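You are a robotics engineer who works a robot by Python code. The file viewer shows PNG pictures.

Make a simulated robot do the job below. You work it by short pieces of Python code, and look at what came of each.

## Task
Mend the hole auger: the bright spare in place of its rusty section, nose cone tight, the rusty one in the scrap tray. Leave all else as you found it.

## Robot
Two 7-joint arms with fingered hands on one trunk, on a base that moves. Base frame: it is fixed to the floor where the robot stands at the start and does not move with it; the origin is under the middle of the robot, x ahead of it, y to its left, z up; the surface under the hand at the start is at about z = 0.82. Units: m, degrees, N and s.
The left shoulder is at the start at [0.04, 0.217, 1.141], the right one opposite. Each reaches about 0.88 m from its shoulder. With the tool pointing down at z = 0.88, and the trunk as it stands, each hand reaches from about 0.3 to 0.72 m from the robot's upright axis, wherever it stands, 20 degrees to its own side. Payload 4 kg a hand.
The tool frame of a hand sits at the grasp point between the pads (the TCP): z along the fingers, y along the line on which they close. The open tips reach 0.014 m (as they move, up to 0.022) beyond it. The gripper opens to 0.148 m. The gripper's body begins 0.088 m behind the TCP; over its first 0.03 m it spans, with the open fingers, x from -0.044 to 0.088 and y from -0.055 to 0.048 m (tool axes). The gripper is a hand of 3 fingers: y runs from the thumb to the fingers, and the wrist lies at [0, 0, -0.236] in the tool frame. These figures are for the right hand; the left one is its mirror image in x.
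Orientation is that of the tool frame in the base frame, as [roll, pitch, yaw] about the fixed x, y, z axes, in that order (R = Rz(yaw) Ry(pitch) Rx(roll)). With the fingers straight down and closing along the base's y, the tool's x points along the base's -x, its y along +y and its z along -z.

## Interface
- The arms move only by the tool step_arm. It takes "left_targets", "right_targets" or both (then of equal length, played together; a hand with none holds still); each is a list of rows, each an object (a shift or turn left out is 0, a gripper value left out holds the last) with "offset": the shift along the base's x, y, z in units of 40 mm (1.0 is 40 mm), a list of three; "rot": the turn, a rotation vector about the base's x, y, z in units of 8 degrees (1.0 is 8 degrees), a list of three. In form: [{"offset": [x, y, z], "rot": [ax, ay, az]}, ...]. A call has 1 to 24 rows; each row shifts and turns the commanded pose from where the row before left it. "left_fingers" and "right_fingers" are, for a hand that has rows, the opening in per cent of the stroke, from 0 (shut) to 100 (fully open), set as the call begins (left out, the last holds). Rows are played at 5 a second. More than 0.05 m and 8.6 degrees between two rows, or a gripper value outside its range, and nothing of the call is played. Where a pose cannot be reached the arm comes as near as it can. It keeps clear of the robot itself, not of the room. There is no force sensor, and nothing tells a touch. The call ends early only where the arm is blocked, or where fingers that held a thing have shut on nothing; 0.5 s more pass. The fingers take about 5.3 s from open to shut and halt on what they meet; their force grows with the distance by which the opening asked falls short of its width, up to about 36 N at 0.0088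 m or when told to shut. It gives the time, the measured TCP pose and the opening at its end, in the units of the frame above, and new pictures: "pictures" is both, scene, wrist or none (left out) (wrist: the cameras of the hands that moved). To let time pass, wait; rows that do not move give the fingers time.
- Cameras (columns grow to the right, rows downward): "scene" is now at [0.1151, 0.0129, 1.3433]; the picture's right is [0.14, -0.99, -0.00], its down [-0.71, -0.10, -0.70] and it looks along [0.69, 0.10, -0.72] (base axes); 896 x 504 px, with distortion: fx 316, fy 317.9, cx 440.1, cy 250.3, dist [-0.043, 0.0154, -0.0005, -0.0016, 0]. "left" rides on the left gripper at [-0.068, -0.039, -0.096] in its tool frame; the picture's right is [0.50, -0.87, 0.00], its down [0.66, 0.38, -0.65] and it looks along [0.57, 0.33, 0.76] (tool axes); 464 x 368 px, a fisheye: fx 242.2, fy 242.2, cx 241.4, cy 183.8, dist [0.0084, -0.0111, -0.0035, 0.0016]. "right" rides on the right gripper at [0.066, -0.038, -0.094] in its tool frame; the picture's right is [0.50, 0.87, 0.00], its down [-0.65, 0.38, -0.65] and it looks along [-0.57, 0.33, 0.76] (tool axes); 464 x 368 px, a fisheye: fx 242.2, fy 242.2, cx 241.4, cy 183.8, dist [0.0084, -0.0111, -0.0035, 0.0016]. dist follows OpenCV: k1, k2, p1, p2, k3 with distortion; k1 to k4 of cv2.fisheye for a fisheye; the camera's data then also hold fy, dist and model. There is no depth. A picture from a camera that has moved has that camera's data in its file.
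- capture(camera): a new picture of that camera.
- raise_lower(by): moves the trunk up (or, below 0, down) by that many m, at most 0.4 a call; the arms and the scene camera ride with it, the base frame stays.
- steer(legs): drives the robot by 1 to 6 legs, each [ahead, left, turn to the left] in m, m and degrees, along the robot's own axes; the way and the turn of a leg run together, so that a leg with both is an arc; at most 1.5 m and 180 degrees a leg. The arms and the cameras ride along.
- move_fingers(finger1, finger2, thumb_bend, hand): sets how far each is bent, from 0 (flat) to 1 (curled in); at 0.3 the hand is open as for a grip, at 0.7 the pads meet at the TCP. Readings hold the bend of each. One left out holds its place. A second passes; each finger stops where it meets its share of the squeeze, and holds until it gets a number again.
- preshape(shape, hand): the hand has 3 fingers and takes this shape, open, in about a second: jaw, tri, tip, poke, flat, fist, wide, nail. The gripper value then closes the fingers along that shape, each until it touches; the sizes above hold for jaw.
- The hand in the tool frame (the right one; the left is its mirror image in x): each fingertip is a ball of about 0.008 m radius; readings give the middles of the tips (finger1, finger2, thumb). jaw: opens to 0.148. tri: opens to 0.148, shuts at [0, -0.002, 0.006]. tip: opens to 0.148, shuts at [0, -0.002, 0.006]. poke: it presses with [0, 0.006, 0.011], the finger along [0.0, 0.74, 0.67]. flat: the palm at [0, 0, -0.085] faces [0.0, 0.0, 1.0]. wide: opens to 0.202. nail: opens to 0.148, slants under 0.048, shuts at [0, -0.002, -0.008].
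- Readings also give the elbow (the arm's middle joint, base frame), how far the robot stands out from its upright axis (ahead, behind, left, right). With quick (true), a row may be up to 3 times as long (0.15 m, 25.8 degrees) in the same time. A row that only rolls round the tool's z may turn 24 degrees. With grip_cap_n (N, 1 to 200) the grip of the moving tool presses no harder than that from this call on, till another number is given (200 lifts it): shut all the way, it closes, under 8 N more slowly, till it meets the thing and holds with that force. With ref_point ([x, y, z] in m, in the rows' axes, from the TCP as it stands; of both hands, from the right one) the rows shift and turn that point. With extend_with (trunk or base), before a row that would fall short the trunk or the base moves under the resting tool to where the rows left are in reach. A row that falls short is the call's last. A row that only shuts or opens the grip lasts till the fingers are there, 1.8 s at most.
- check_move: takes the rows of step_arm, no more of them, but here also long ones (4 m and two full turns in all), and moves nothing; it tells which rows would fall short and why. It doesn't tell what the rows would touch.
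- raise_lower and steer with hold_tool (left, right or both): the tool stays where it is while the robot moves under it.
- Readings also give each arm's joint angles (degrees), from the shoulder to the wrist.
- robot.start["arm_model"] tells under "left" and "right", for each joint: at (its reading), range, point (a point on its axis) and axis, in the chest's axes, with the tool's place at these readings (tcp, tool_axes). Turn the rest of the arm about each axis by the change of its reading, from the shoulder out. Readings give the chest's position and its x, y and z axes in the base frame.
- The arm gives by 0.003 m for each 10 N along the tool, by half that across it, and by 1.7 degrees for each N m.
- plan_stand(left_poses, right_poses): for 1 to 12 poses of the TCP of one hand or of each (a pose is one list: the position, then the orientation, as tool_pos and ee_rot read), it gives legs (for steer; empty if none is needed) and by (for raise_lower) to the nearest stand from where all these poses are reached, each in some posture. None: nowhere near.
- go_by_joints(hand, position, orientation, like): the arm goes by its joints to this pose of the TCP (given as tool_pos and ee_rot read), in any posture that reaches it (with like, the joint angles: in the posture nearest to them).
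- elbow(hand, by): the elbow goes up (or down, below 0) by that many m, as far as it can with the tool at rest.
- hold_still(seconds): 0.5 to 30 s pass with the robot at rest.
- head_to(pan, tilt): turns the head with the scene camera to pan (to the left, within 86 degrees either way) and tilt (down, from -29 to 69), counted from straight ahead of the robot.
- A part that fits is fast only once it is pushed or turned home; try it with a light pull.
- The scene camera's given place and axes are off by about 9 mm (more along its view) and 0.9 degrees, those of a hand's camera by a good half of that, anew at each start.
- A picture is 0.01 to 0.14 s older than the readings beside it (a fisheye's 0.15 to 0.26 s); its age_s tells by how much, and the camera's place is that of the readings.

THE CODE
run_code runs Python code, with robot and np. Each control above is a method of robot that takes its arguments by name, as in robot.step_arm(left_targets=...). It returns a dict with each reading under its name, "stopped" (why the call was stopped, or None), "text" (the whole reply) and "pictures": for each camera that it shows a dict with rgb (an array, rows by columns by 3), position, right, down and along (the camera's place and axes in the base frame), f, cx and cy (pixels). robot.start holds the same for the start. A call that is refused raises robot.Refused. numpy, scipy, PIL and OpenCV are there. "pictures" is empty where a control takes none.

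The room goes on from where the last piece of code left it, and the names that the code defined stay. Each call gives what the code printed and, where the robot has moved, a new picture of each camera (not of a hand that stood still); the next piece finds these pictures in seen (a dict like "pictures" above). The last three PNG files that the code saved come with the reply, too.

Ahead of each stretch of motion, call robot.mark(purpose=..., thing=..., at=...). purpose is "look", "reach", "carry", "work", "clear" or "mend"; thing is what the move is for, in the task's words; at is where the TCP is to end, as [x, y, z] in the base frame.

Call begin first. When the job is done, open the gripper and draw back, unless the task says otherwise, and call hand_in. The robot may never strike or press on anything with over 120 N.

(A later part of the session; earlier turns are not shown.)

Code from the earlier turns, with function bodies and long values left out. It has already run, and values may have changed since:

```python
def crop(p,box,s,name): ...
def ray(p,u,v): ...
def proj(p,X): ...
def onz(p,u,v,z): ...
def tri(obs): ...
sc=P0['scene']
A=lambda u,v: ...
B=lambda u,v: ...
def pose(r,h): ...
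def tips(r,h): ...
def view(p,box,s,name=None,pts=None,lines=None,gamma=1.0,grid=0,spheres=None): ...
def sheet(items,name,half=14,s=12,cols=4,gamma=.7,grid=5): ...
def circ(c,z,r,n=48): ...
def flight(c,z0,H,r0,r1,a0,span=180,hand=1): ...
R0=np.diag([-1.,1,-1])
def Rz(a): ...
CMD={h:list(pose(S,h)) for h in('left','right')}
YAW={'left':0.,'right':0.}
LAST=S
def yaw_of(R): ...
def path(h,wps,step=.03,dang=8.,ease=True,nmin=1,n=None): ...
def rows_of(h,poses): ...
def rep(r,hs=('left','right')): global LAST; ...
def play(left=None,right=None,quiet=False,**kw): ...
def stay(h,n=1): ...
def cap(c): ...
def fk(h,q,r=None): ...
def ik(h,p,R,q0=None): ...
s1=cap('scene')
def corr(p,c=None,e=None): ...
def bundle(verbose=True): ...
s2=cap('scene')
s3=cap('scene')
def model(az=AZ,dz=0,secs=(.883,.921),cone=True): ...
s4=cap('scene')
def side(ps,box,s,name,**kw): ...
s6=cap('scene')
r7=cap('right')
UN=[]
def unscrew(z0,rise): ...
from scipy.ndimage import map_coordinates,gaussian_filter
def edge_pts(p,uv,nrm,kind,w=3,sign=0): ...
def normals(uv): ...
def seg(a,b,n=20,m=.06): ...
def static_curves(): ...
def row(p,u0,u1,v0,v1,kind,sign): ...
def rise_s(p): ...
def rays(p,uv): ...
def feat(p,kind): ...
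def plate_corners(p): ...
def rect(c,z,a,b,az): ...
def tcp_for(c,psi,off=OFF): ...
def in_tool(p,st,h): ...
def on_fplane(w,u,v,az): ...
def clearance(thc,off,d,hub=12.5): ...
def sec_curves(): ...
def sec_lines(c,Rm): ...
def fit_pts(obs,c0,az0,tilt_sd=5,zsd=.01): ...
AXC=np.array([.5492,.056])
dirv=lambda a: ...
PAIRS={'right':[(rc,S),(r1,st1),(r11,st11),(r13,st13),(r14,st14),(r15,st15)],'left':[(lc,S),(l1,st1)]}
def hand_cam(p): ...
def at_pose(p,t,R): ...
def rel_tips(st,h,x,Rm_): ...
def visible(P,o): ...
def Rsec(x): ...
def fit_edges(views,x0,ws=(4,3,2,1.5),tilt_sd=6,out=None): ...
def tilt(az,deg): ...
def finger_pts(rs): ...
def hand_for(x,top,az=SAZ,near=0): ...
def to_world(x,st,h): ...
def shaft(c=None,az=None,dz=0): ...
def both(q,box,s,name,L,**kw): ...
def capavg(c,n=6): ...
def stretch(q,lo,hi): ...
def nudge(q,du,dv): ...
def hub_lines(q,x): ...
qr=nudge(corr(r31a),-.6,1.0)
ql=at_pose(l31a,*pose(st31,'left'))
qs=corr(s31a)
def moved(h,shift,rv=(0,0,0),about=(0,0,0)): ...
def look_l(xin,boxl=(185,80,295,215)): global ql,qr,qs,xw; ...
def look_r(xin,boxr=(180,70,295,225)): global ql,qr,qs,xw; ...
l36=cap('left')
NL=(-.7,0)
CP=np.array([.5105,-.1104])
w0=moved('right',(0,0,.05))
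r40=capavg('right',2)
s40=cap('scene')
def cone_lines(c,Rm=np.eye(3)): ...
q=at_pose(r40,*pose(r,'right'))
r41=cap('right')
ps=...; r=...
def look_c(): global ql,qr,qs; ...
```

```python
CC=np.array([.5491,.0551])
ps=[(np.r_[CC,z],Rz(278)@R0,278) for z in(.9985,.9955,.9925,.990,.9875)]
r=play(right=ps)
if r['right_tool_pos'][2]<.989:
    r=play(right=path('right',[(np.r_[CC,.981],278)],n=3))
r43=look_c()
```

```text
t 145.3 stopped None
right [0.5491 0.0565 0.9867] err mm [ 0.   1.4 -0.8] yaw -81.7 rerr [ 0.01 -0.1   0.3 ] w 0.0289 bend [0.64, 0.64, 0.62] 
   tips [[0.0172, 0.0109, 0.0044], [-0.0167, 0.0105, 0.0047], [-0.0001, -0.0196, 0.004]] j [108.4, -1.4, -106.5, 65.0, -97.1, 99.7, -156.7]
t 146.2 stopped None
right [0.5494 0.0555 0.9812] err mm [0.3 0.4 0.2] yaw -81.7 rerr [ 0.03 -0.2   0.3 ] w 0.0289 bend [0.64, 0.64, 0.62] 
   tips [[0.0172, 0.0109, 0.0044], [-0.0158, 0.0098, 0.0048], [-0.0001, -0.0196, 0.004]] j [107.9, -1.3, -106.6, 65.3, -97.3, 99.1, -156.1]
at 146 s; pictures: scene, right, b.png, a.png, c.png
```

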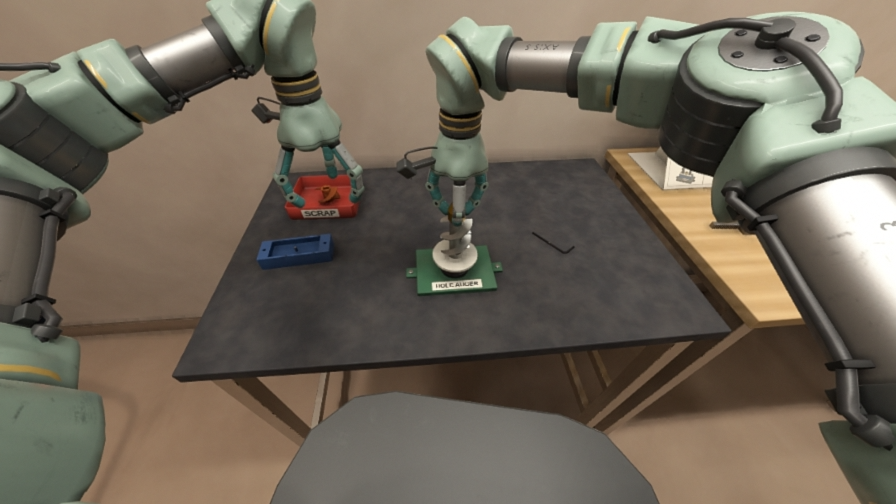

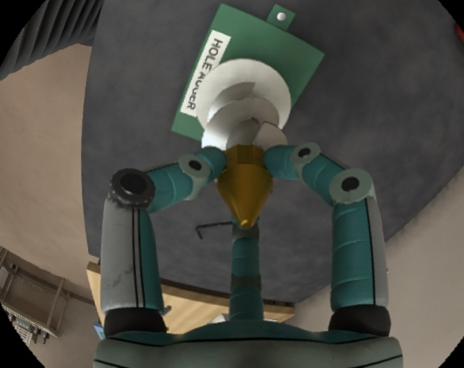

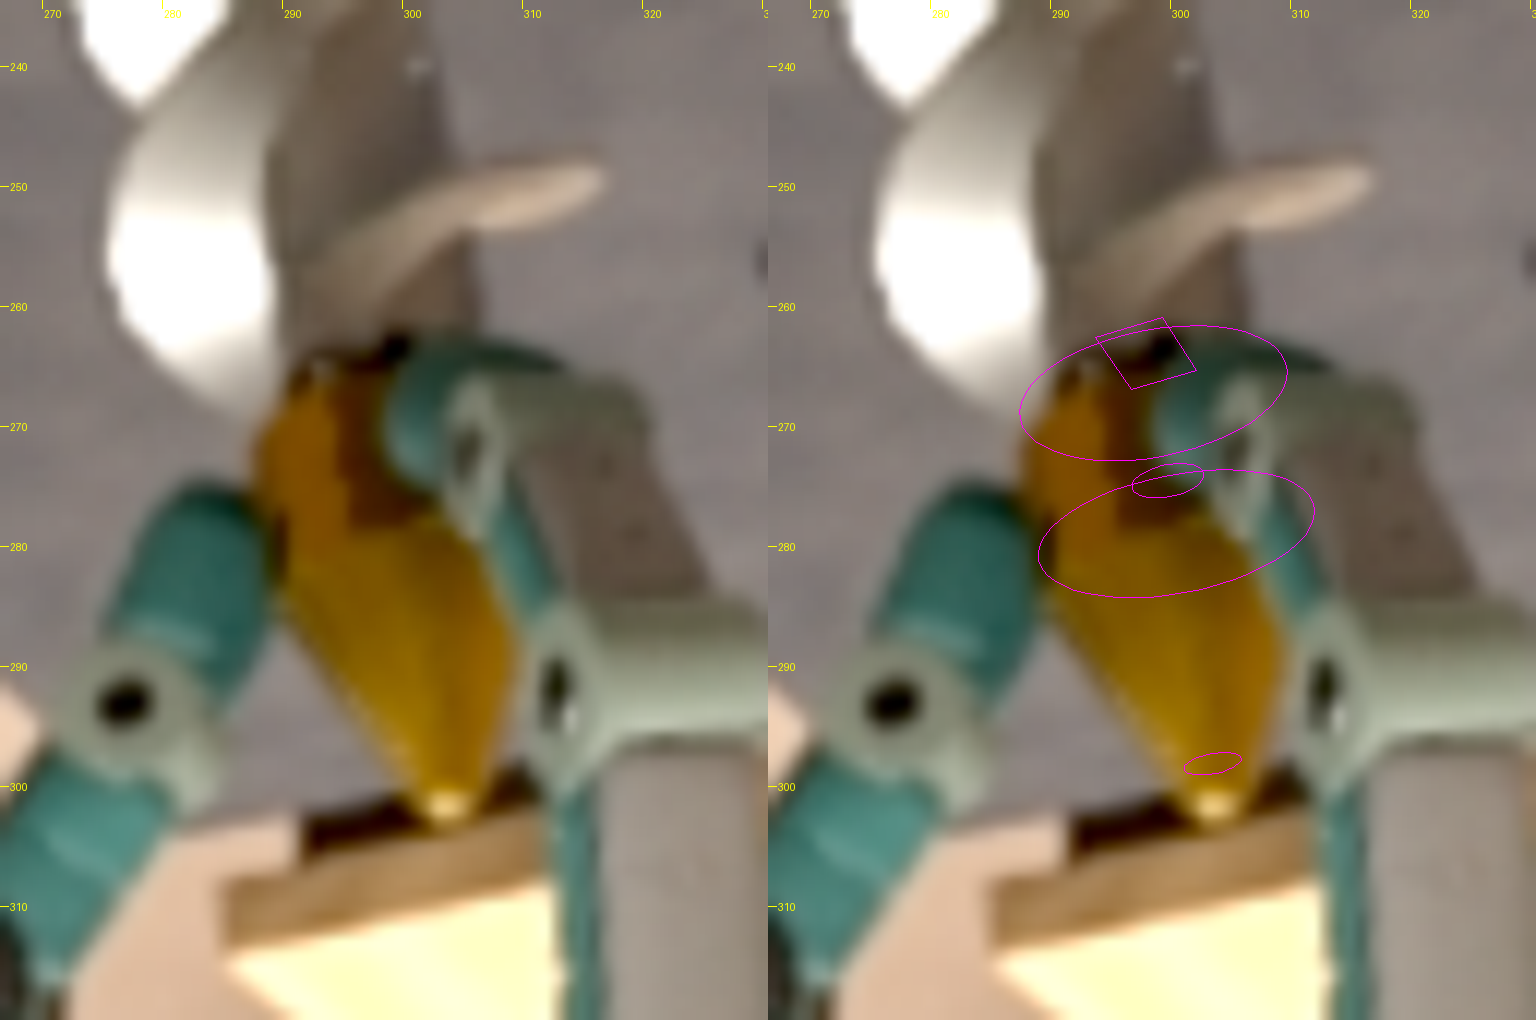

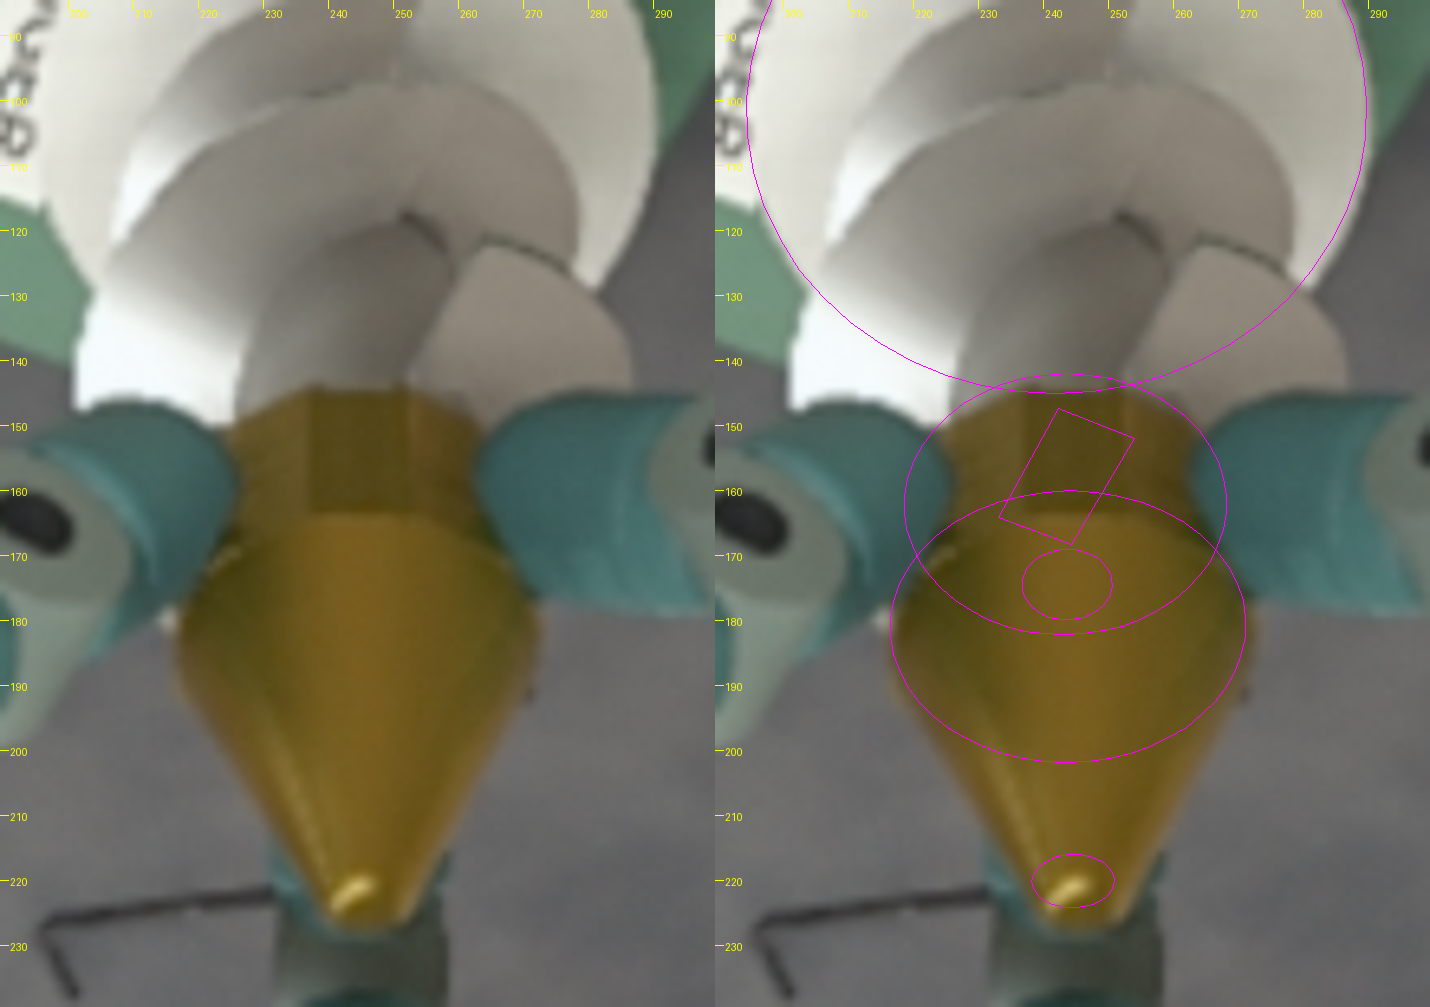

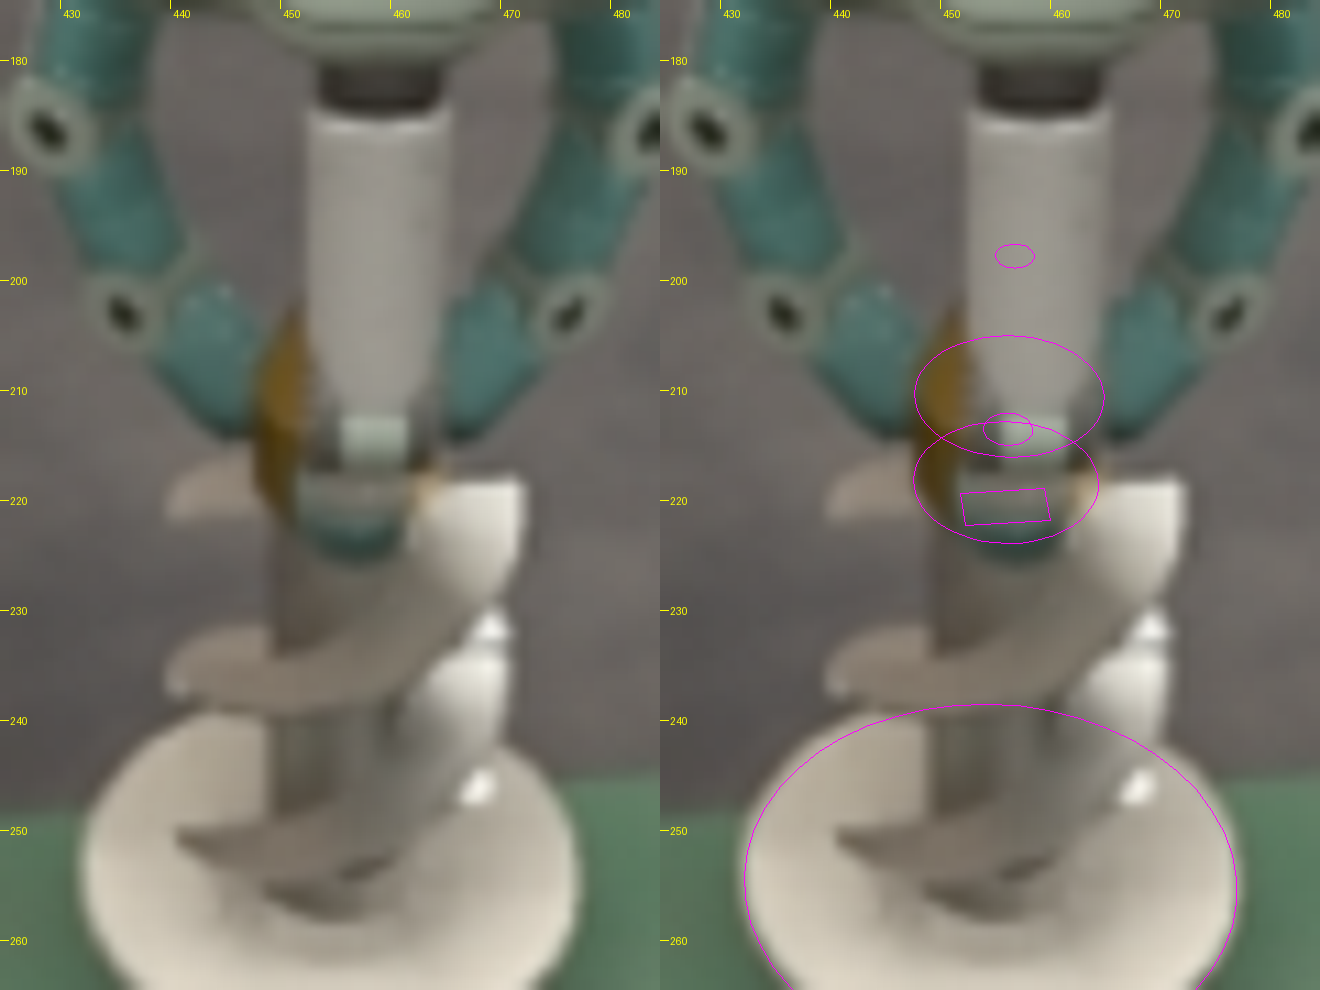

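```python
CC=np.array([.5493,.0555])
def tip_l(q):
    F=gaussian_filter(feat(q,'Y'),.6)[293:306,300:307];i,j=np.unravel_index(F.argmax(),F.shape);m=np.clip(F-(F.max()+np.median(F))/2,0,None)
    return round(293+(m.sum(1)*np.arange(13)).sum()/m.sum(),2)
q0=ql
robot.mark(purpose='work',thing='nose cone',at=[float(CC[0]),float(CC[1]),.9785])
ps=path('right',[(np.r_[CC,.9798],250)],dang=10,ease=False)
ps+=[(np.r_[CC,.9798-.0013*k/15],Rz(250-20*k)@R0,250-20*k) for k in range(1,16)]
r=play(right=ps)
r44=cap('right');s44=capavg('scene',3);l44=capavg('left',3);print(rise_s(s44),tip_l(q0),tip_l(l44))
side((r43,r44),(185,85,305,240),6,'a.png');side((s1,UN[-1][1],s44),(435,190,475,245),13,'b.png');side((q0,l44),(270,245,330,315),12,'c.png')
```

```text
t 150.3 stopped None
right [0.5487 0.0558 0.9801] err mm [-0.6  0.3  1.6] yaw -49.7 rerr [ 0.06 -0.08  0.3 ] w 0.0291 bend [0.64, 0.64, 0.62] 
   tips [[0.0172, 0.0109, 0.0044], [-0.0178, 0.0101, 0.005], [-0.0001, -0.0196, 0.004]] j [96.0, -0.3, -84.3, 65.0, -128.4, 120.2, 164.5]
(np.float64(1.9), np.float64(1.6)) 301.57 294.65
at 150 s; pictures: scene, right, a.png, b.png, c.png
```

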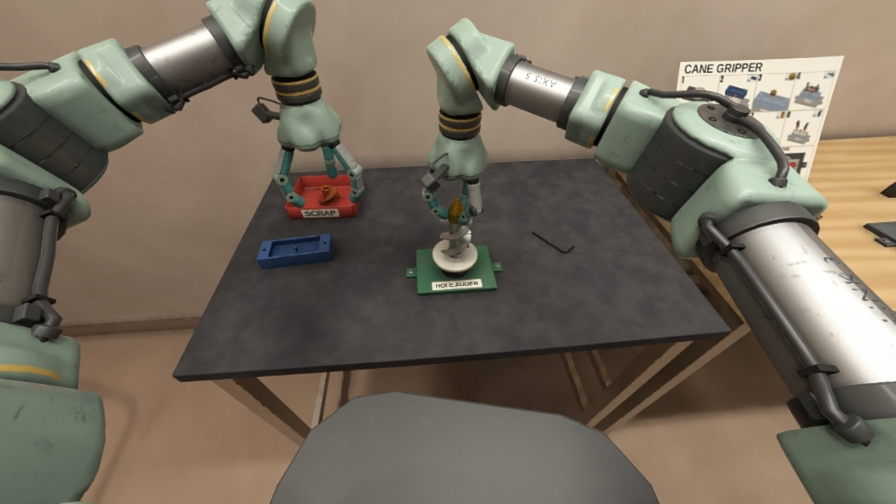

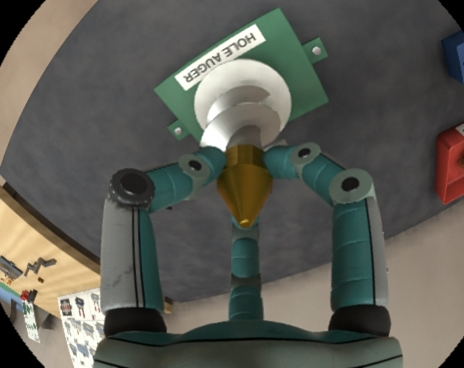

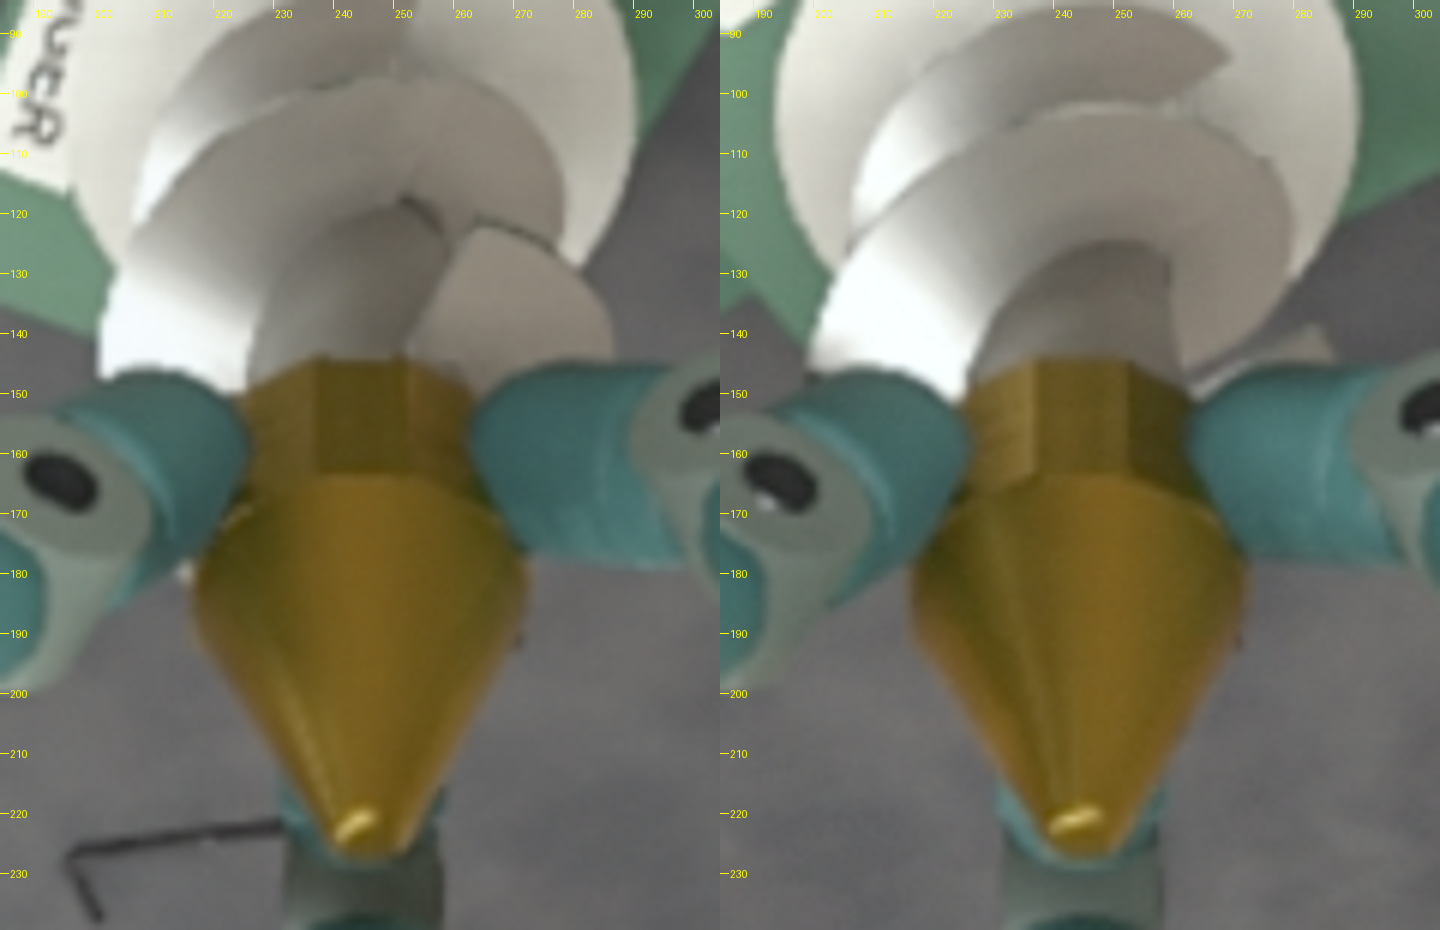

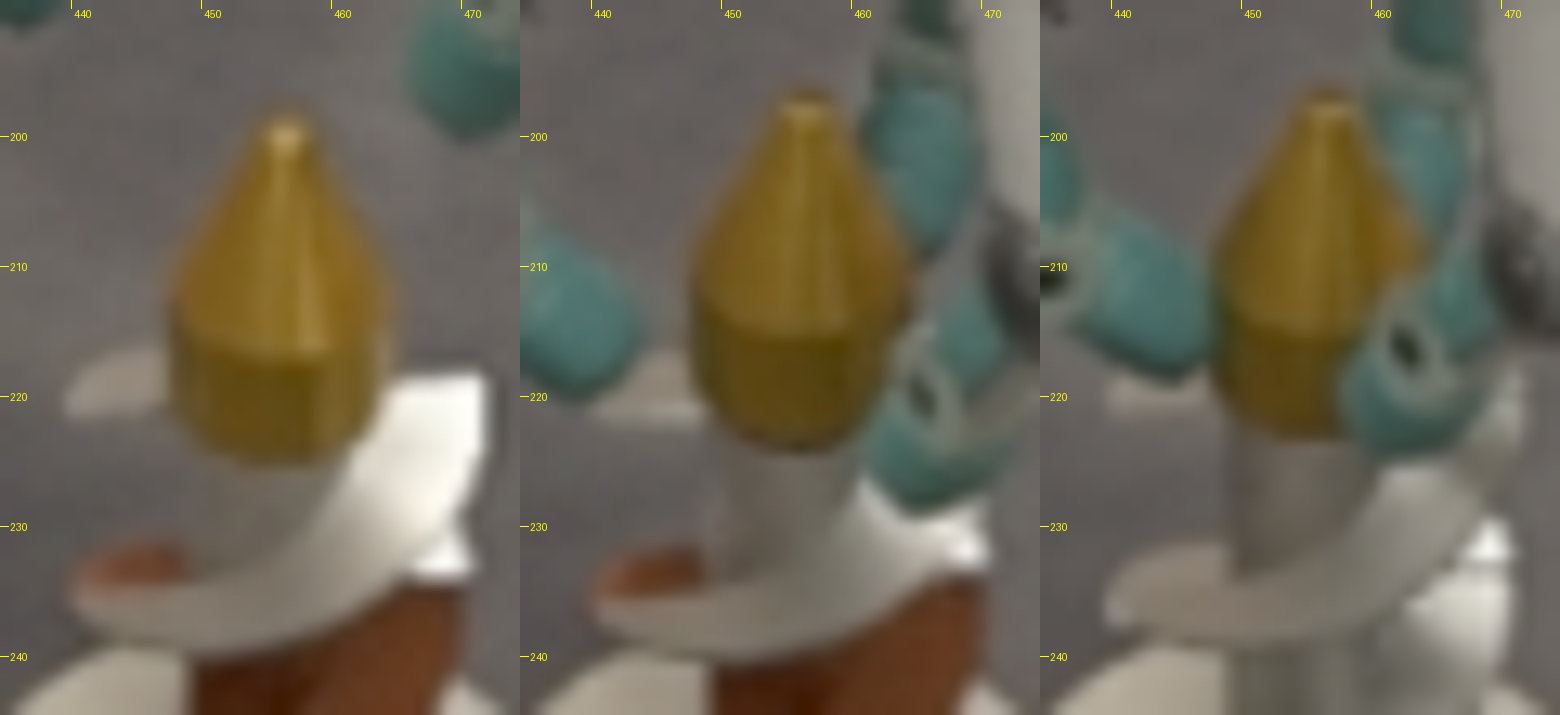

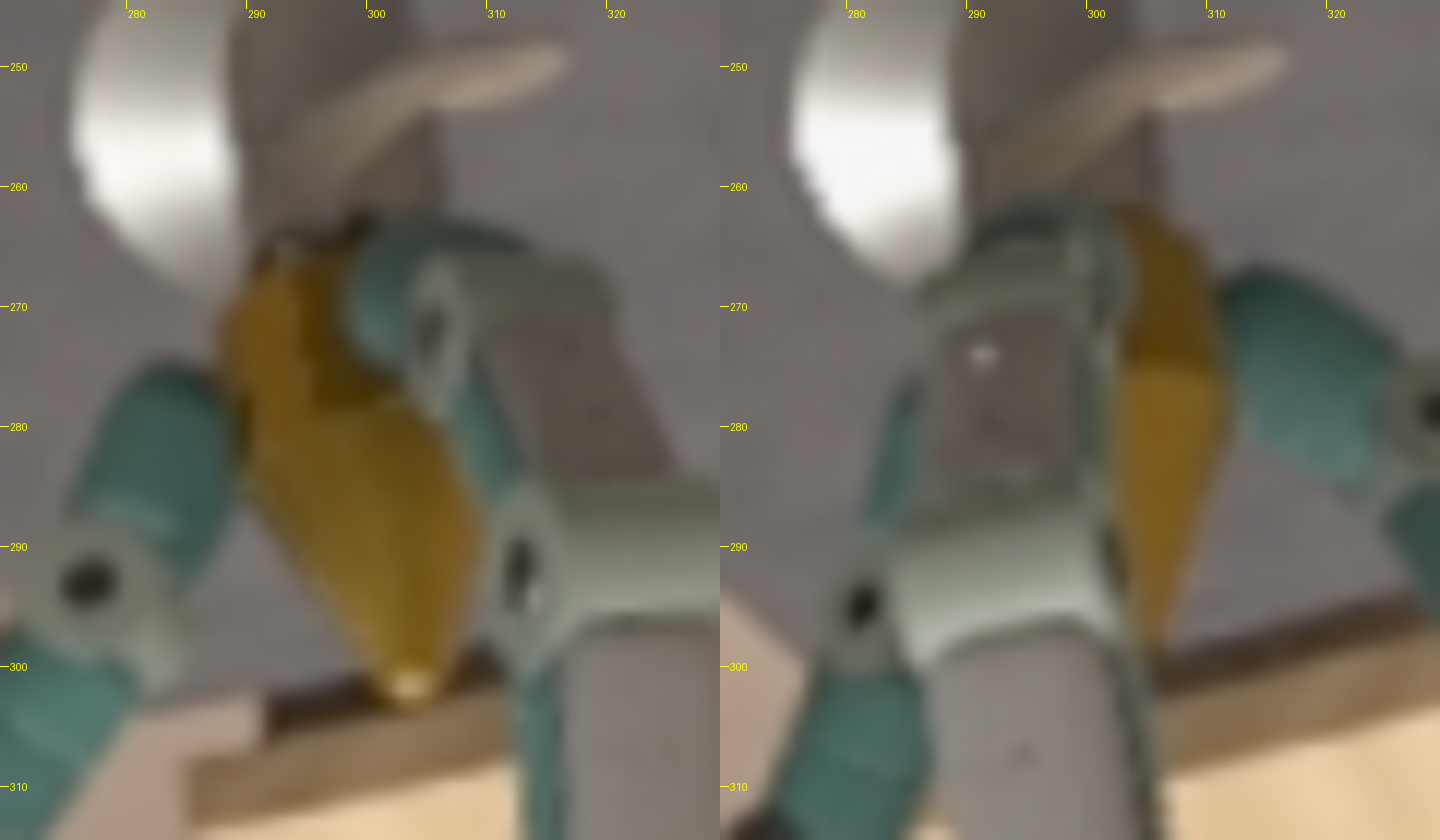

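```python
SCR=[]
def rewind(z0,to=278):
    robot.mark(purpose='reach',thing='nose cone',at=[float(CC[0]),float(CC[1]),z0])
    play(right=stay('right',2)+path('right',[(np.r_[CC,z0],to)],dang=23,ease=False),right_fingers=29)
    l=capavg('left',3);print('tip row in left camera',tip_l(l));return l
def screw(z1,to=-50,dang=20):
    play(right=stay('right'),right_fingers=0);a=cap('right')
    robot.mark(purpose='work',thing='nose cone',at=[float(CC[0]),float(CC[1]),z1])
    play(right=path('right',[(np.r_[CC,z1],to)],dang=dang,ease=False))
    return a,cap('right'),capavg('scene',3)
def rise_s(p):
    return round((row(p,449,459,266,277,'Y',-1)-row(p,451,456,210,221,'Y',-1)-REF)/.43,2)
REF=0;REF=np.mean([rise_s(p)*.43 for p in(sc,s1,s2)]);print([rise_s(p) for p in(sc,s1,s2,s3,s4,s6,UN[0][1],UN[1][1],UN[2][1],s44)])
l45=rewind(.9812)
if tip_l(l45)<301.2:
    a,b,s45=screw(.979);print(rise_s(s45))
    side((a,b),(185,85,305,240),6,'a.png');side((s1,s44,s45),(435,190,475,245),13,'b.png')
side((q0,l45),(270,245,330,315),12,'c.png')
```

```text
[np.float64(-0.37), np.float64(0.15), np.float64(0.22), np.float64(-0.11), np.float64(2.5), np.float64(1.63), np.float64(2.31), np.float64(4.1), np.float64(4.68), np.float64(4.17)]
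t 155.2 stopped None
right [0.5498 0.0566 0.9802] err mm [ 0.5  1.1 -1. ] yaw -81.5 rerr [-0.33  0.15  0.5 ] w 0.0436 bend [0.59, 0.58, 0.58] 
   tips [[0.0259, 0.0145, 0.0051], [-0.0244, 0.0144, 0.0061], [0.0, -0.0292, 0.006]] j [107.8, -1.8, -107.1, 64.5, -97.1, 99.4, -157.0]
tip row in left camera 304.96
at 155 s; pictures: scene, right, c.png
```

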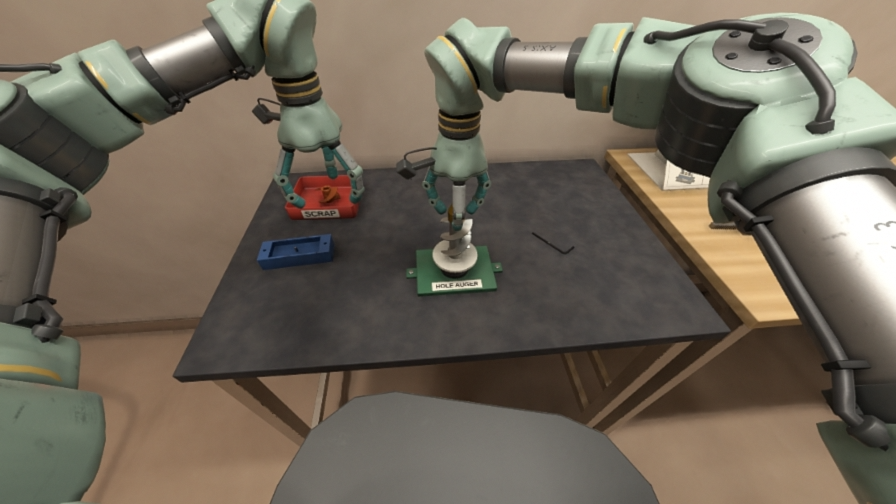

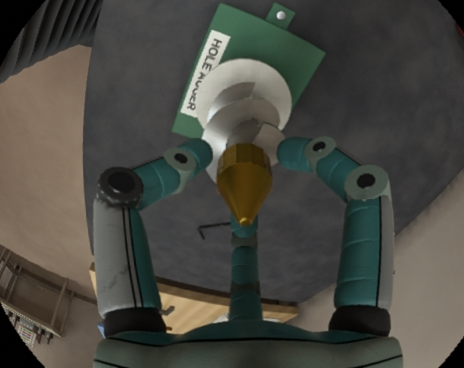

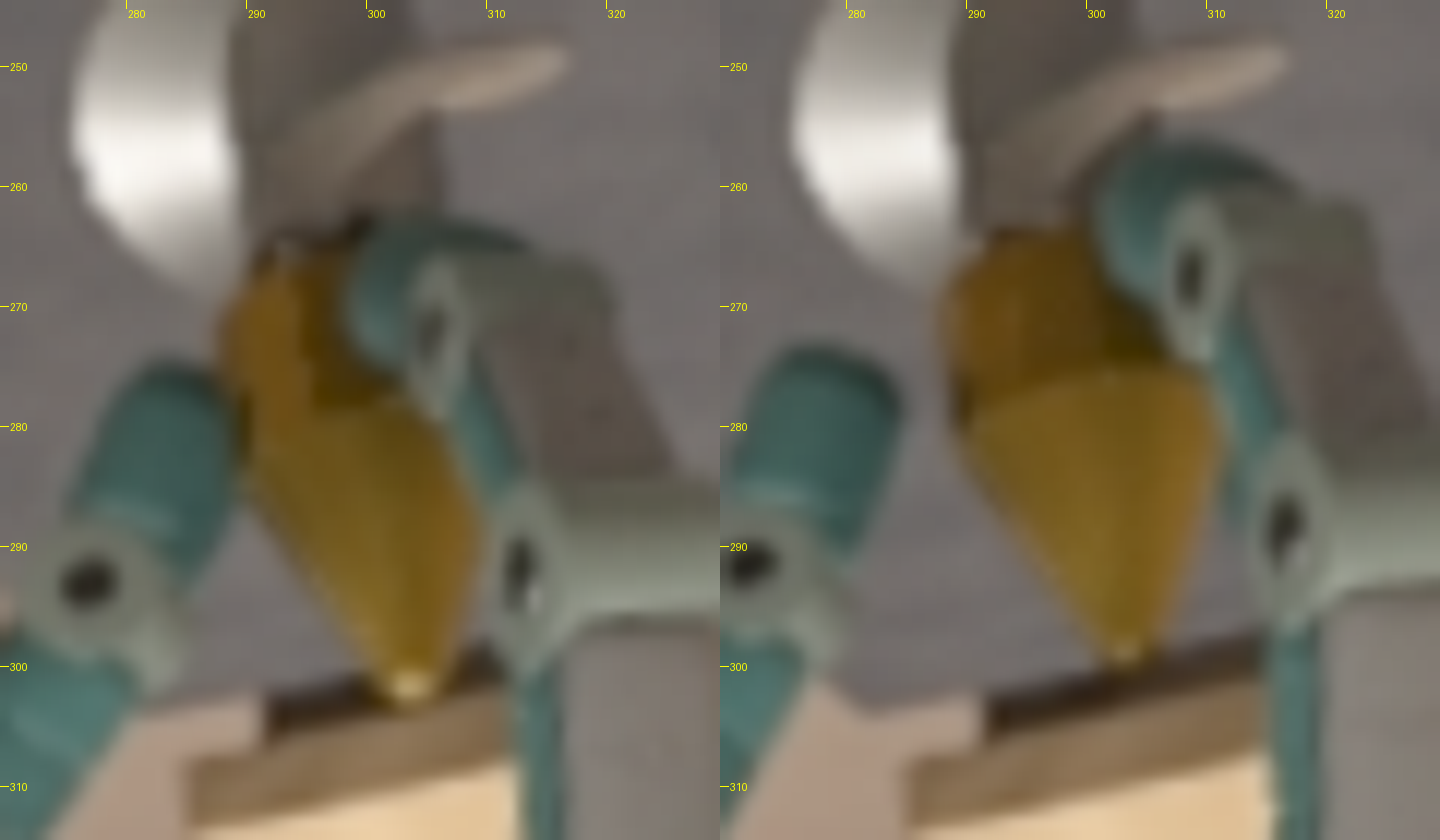

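```python
print(CC)
def rewind(z0,to=278):
    robot.mark(purpose='reach',thing='nose cone',at=[float(CC[0]),float(CC[1]),z0])
    play(right=stay('right',2)+path('right',[(np.r_[CC,z0],to)],dang=23,ease=False),right_fingers=29)
robot.mark(purpose='work',thing='nose cone',at=[float(CC[0]),float(CC[1]),.979])
a,b,s46=screw(.979)
print(rise_s(s46))
side((a,b),(185,85,305,240),5,'a.png')
side((s1,s44,s46),(435,190,475,245),11,'b.png')
```

```text
[0.5493 0.0555]
t 157.3 stopped None
right [0.5481 0.0555 0.9795] err mm [-1.2  0.  -1.7] yaw -81.7 rerr [-0.42  0.14  0.3 ] w 0.0283 bend [0.64, 0.64, 0.63] 
   tips [[0.0182, 0.01, 0.0048], [-0.0163, 0.0097, 0.0055], [-0.0002, -0.0202, 0.0052]] j [107.7, -1.8, -107.1, 64.4, -97.1, 99.5, -156.9]
t 161.2 stopped None
right [0.5486 0.0559 0.9796] err mm [-0.7  0.4  0.6] yaw -49.5 rerr [-0.28  0.02  0.5 ] w 0.0281 bend [0.64, 0.64, 0.63] 
   tips [[0.0179, 0.0114, 0.0043], [-0.0173, 0.0107, 0.005], [-0.0002, -0.0202, 0.0052]] j [96.5, -0.3, -85.5, 64.9, -126.9, 119.5, 164.6]
3.08
at 161 s; pictures: scene, right, a.png, b.png
```

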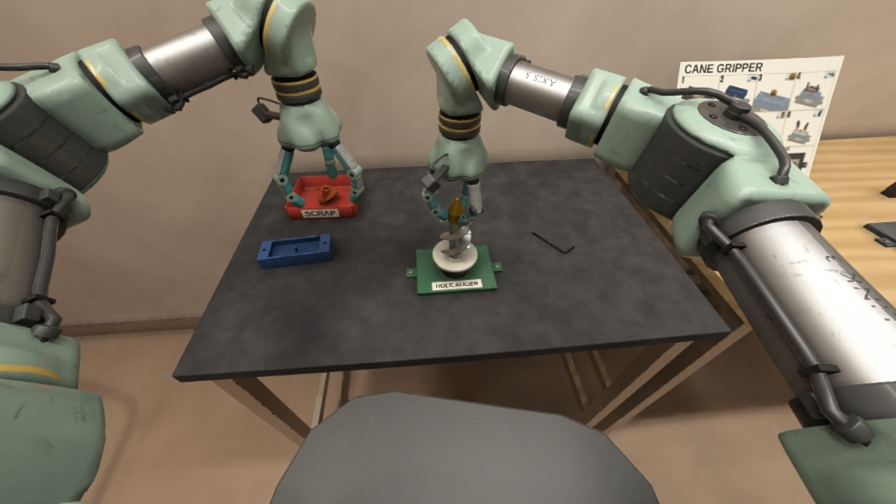

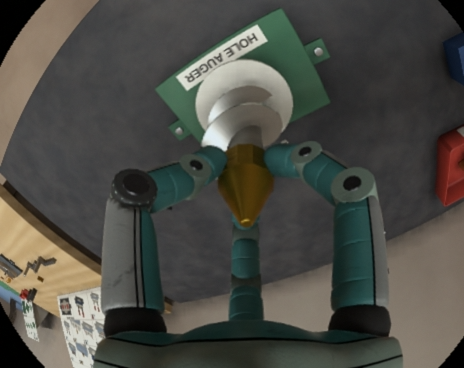

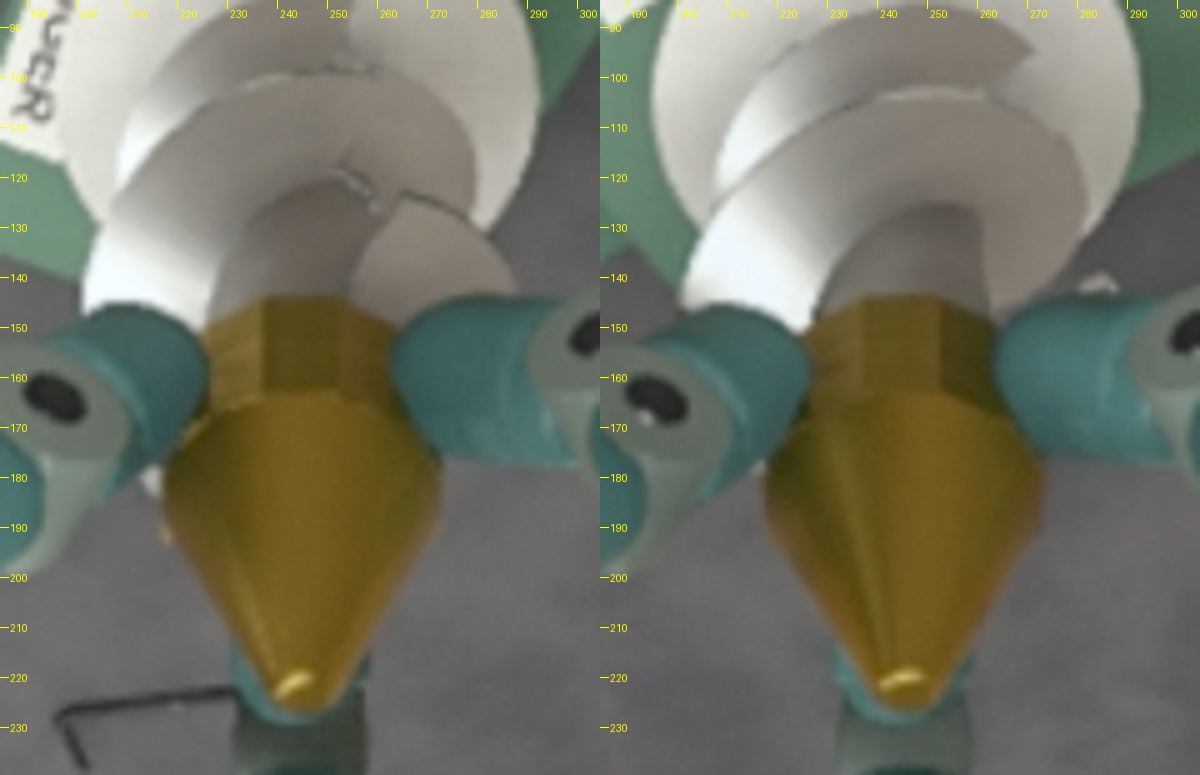

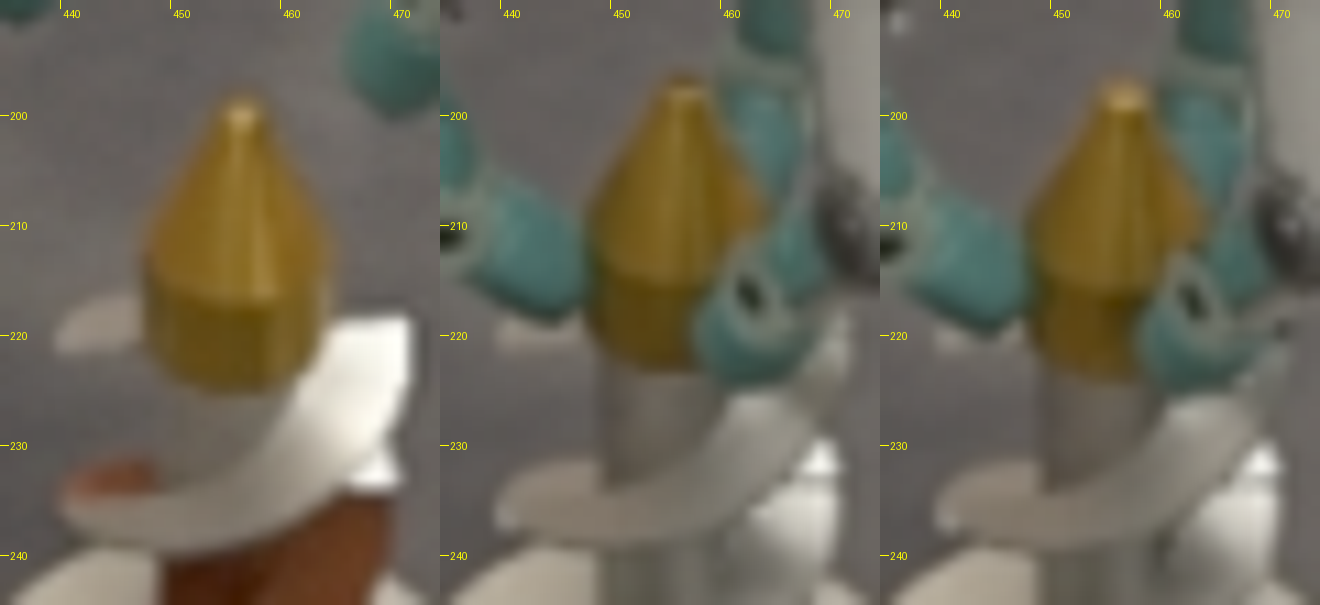

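```python
rewind(.980)
a,b,s47=screw(.978)
print(rise_s(s47))
side((a,b),(185,85,305,240),5,'a.png')
side((s1,s46,s47),(435,190,475,245),11,'b.png')
```

```text
t 166.1 stopped None
right [0.5502 0.0557 0.982 ] err mm [0.9 0.2 2. ] yaw -81.6 rerr [-0.13  0.18  0.4 ] w 0.0432 bend [0.59, 0.58, 0.59] 
   tips [[0.0254, 0.0149, 0.0051], [-0.0251, 0.0156, 0.0058], [0.001, -0.0303, 0.0058]] j [108.0, -1.7, -107.1, 64.4, -96.6, 99.3, -157.0]
t 167.7 stopped None
right [0.5482 0.0567 0.9804] err mm [-1.1  1.2  0.4] yaw -81.7 rerr [-0.14  0.28  0.3 ] w 0.026 bend [0.64, 0.64, 0.63] 
   tips [[0.0176, 0.0104, 0.0051], [-0.0172, 0.0098, 0.0053], [0.0005, -0.0191, 0.0054]] j [107.8, -1.7, -107.1, 64.5, -96.6, 99.3, -156.9]
t 171.7 stopped None
right [0.5495 0.0557 0.9797] err mm [0.2 0.2 1.7] yaw -49.5 rerr [-0.26  0.31  0.5 ] w 0.0265 bend [0.64, 0.64, 0.63] 
   tips [[0.0168, 0.0091, 0.0045], [-0.0172, 0.0098, 0.0053], [0.0005, -0.0191, 0.0054]] j [96.6, -0.5, -86.0, 64.5, -126.1, 118.9, 164.6]
1.43
at 172 s; pictures: scene, a.png, b.png
```

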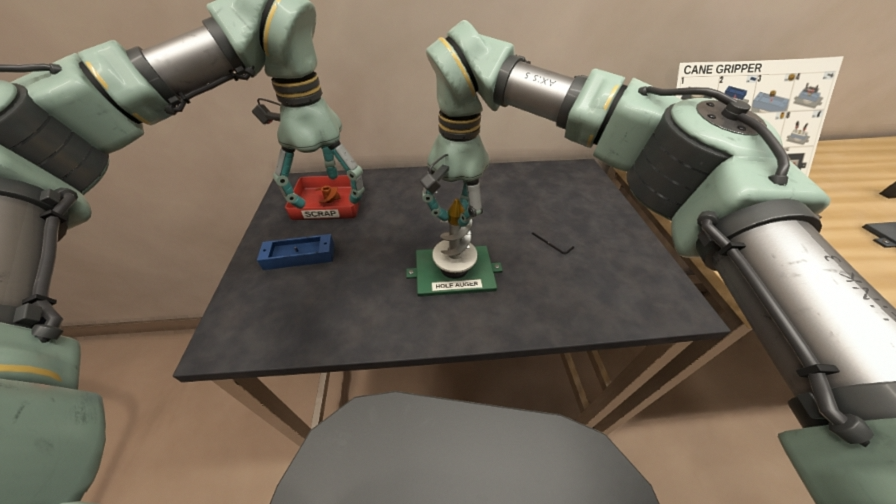

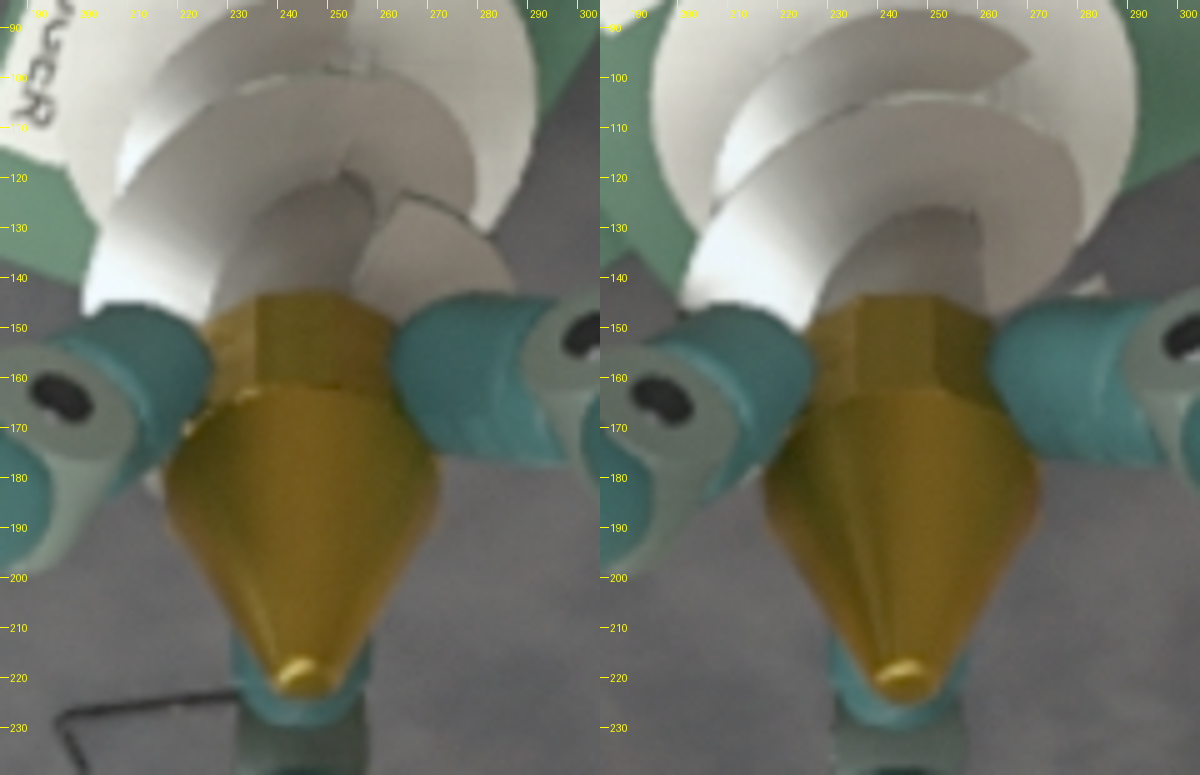

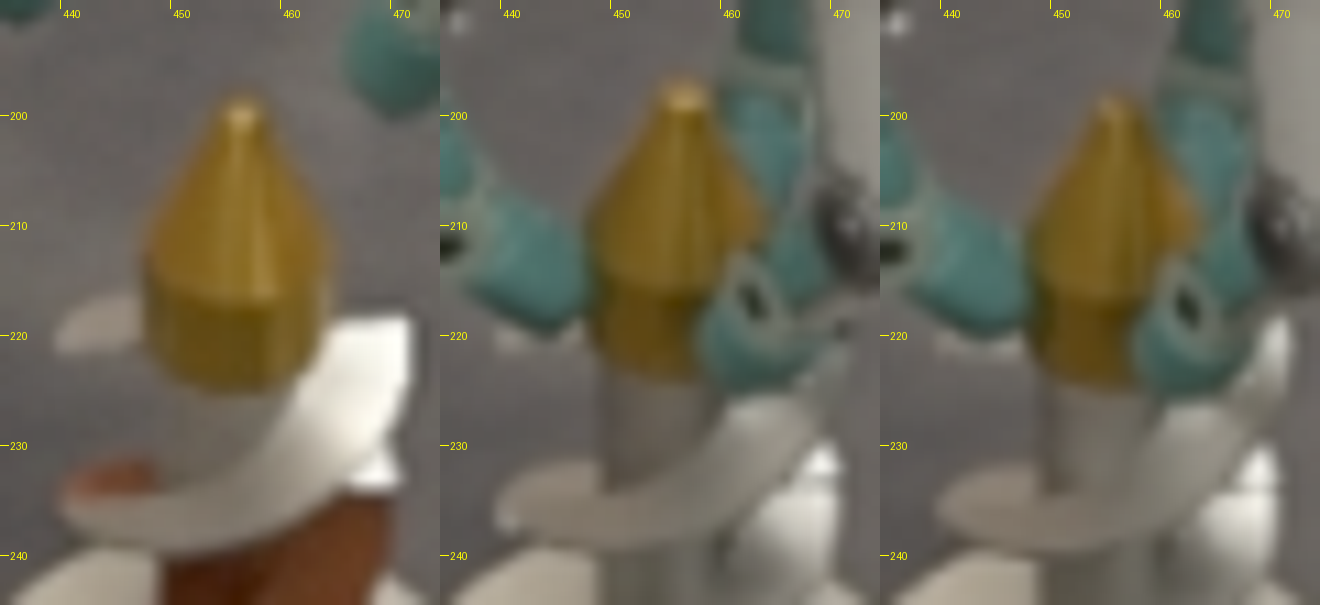

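```python
rewind(.9785)
a,b,s48=screw(.977,dang=17)
print(rise_s(s48),rise_s(capavg('scene',4)))
side((a,b),(185,85,305,240),5,'a.png')
side((s1,s47,s48),(435,190,475,245),11,'b.png')
```

```text
t 176.6 stopped None
right [0.549  0.0569 0.9796] err mm [-0.3  1.4  1.1] yaw -81.2 rerr [-0.18 -0.13  0.8 ] w 0.0427 bend [0.59, 0.59, 0.59] 
   tips [[0.0246, 0.0148, 0.0061], [-0.0253, 0.0145, 0.0059], [0.0006, -0.029, 0.0061]] j [107.9, -1.8, -107.5, 64.6, -96.6, 98.8, -157.0]
t 178.2 stopped None
right [0.5485 0.0569 0.9791] err mm [-0.8  1.4  0.6] yaw -81.3 rerr [-0.2  -0.03  0.7 ] w 0.0265 bend [0.64, 0.64, 0.63] 
   tips [[0.0175, 0.0113, 0.0051], [-0.0175, 0.01, 0.0045], [-0.0002, -0.0199, 0.0052]] j [107.8, -1.7, -107.4, 64.7, -96.6, 98.9, -156.9]
t 183.0 stopped None
right [0.5498 0.056  0.9768] err mm [ 0.5  0.5 -0.2] yaw -49.7 rerr [-0.13  0.15  0.3 ] w 0.0265 bend [0.64, 0.64, 0.63] 
   tips [[0.019, 0.0099, 0.005], [-0.0175, 0.01, 0.0045], [-0.0002, -0.0199, 0.0052]] j [96.7, -0.3, -86.5, 64.8, -125.3, 118.1, 165.3]
0.5 0.45
at 183 s; pictures: scene, a.png, b.png
```

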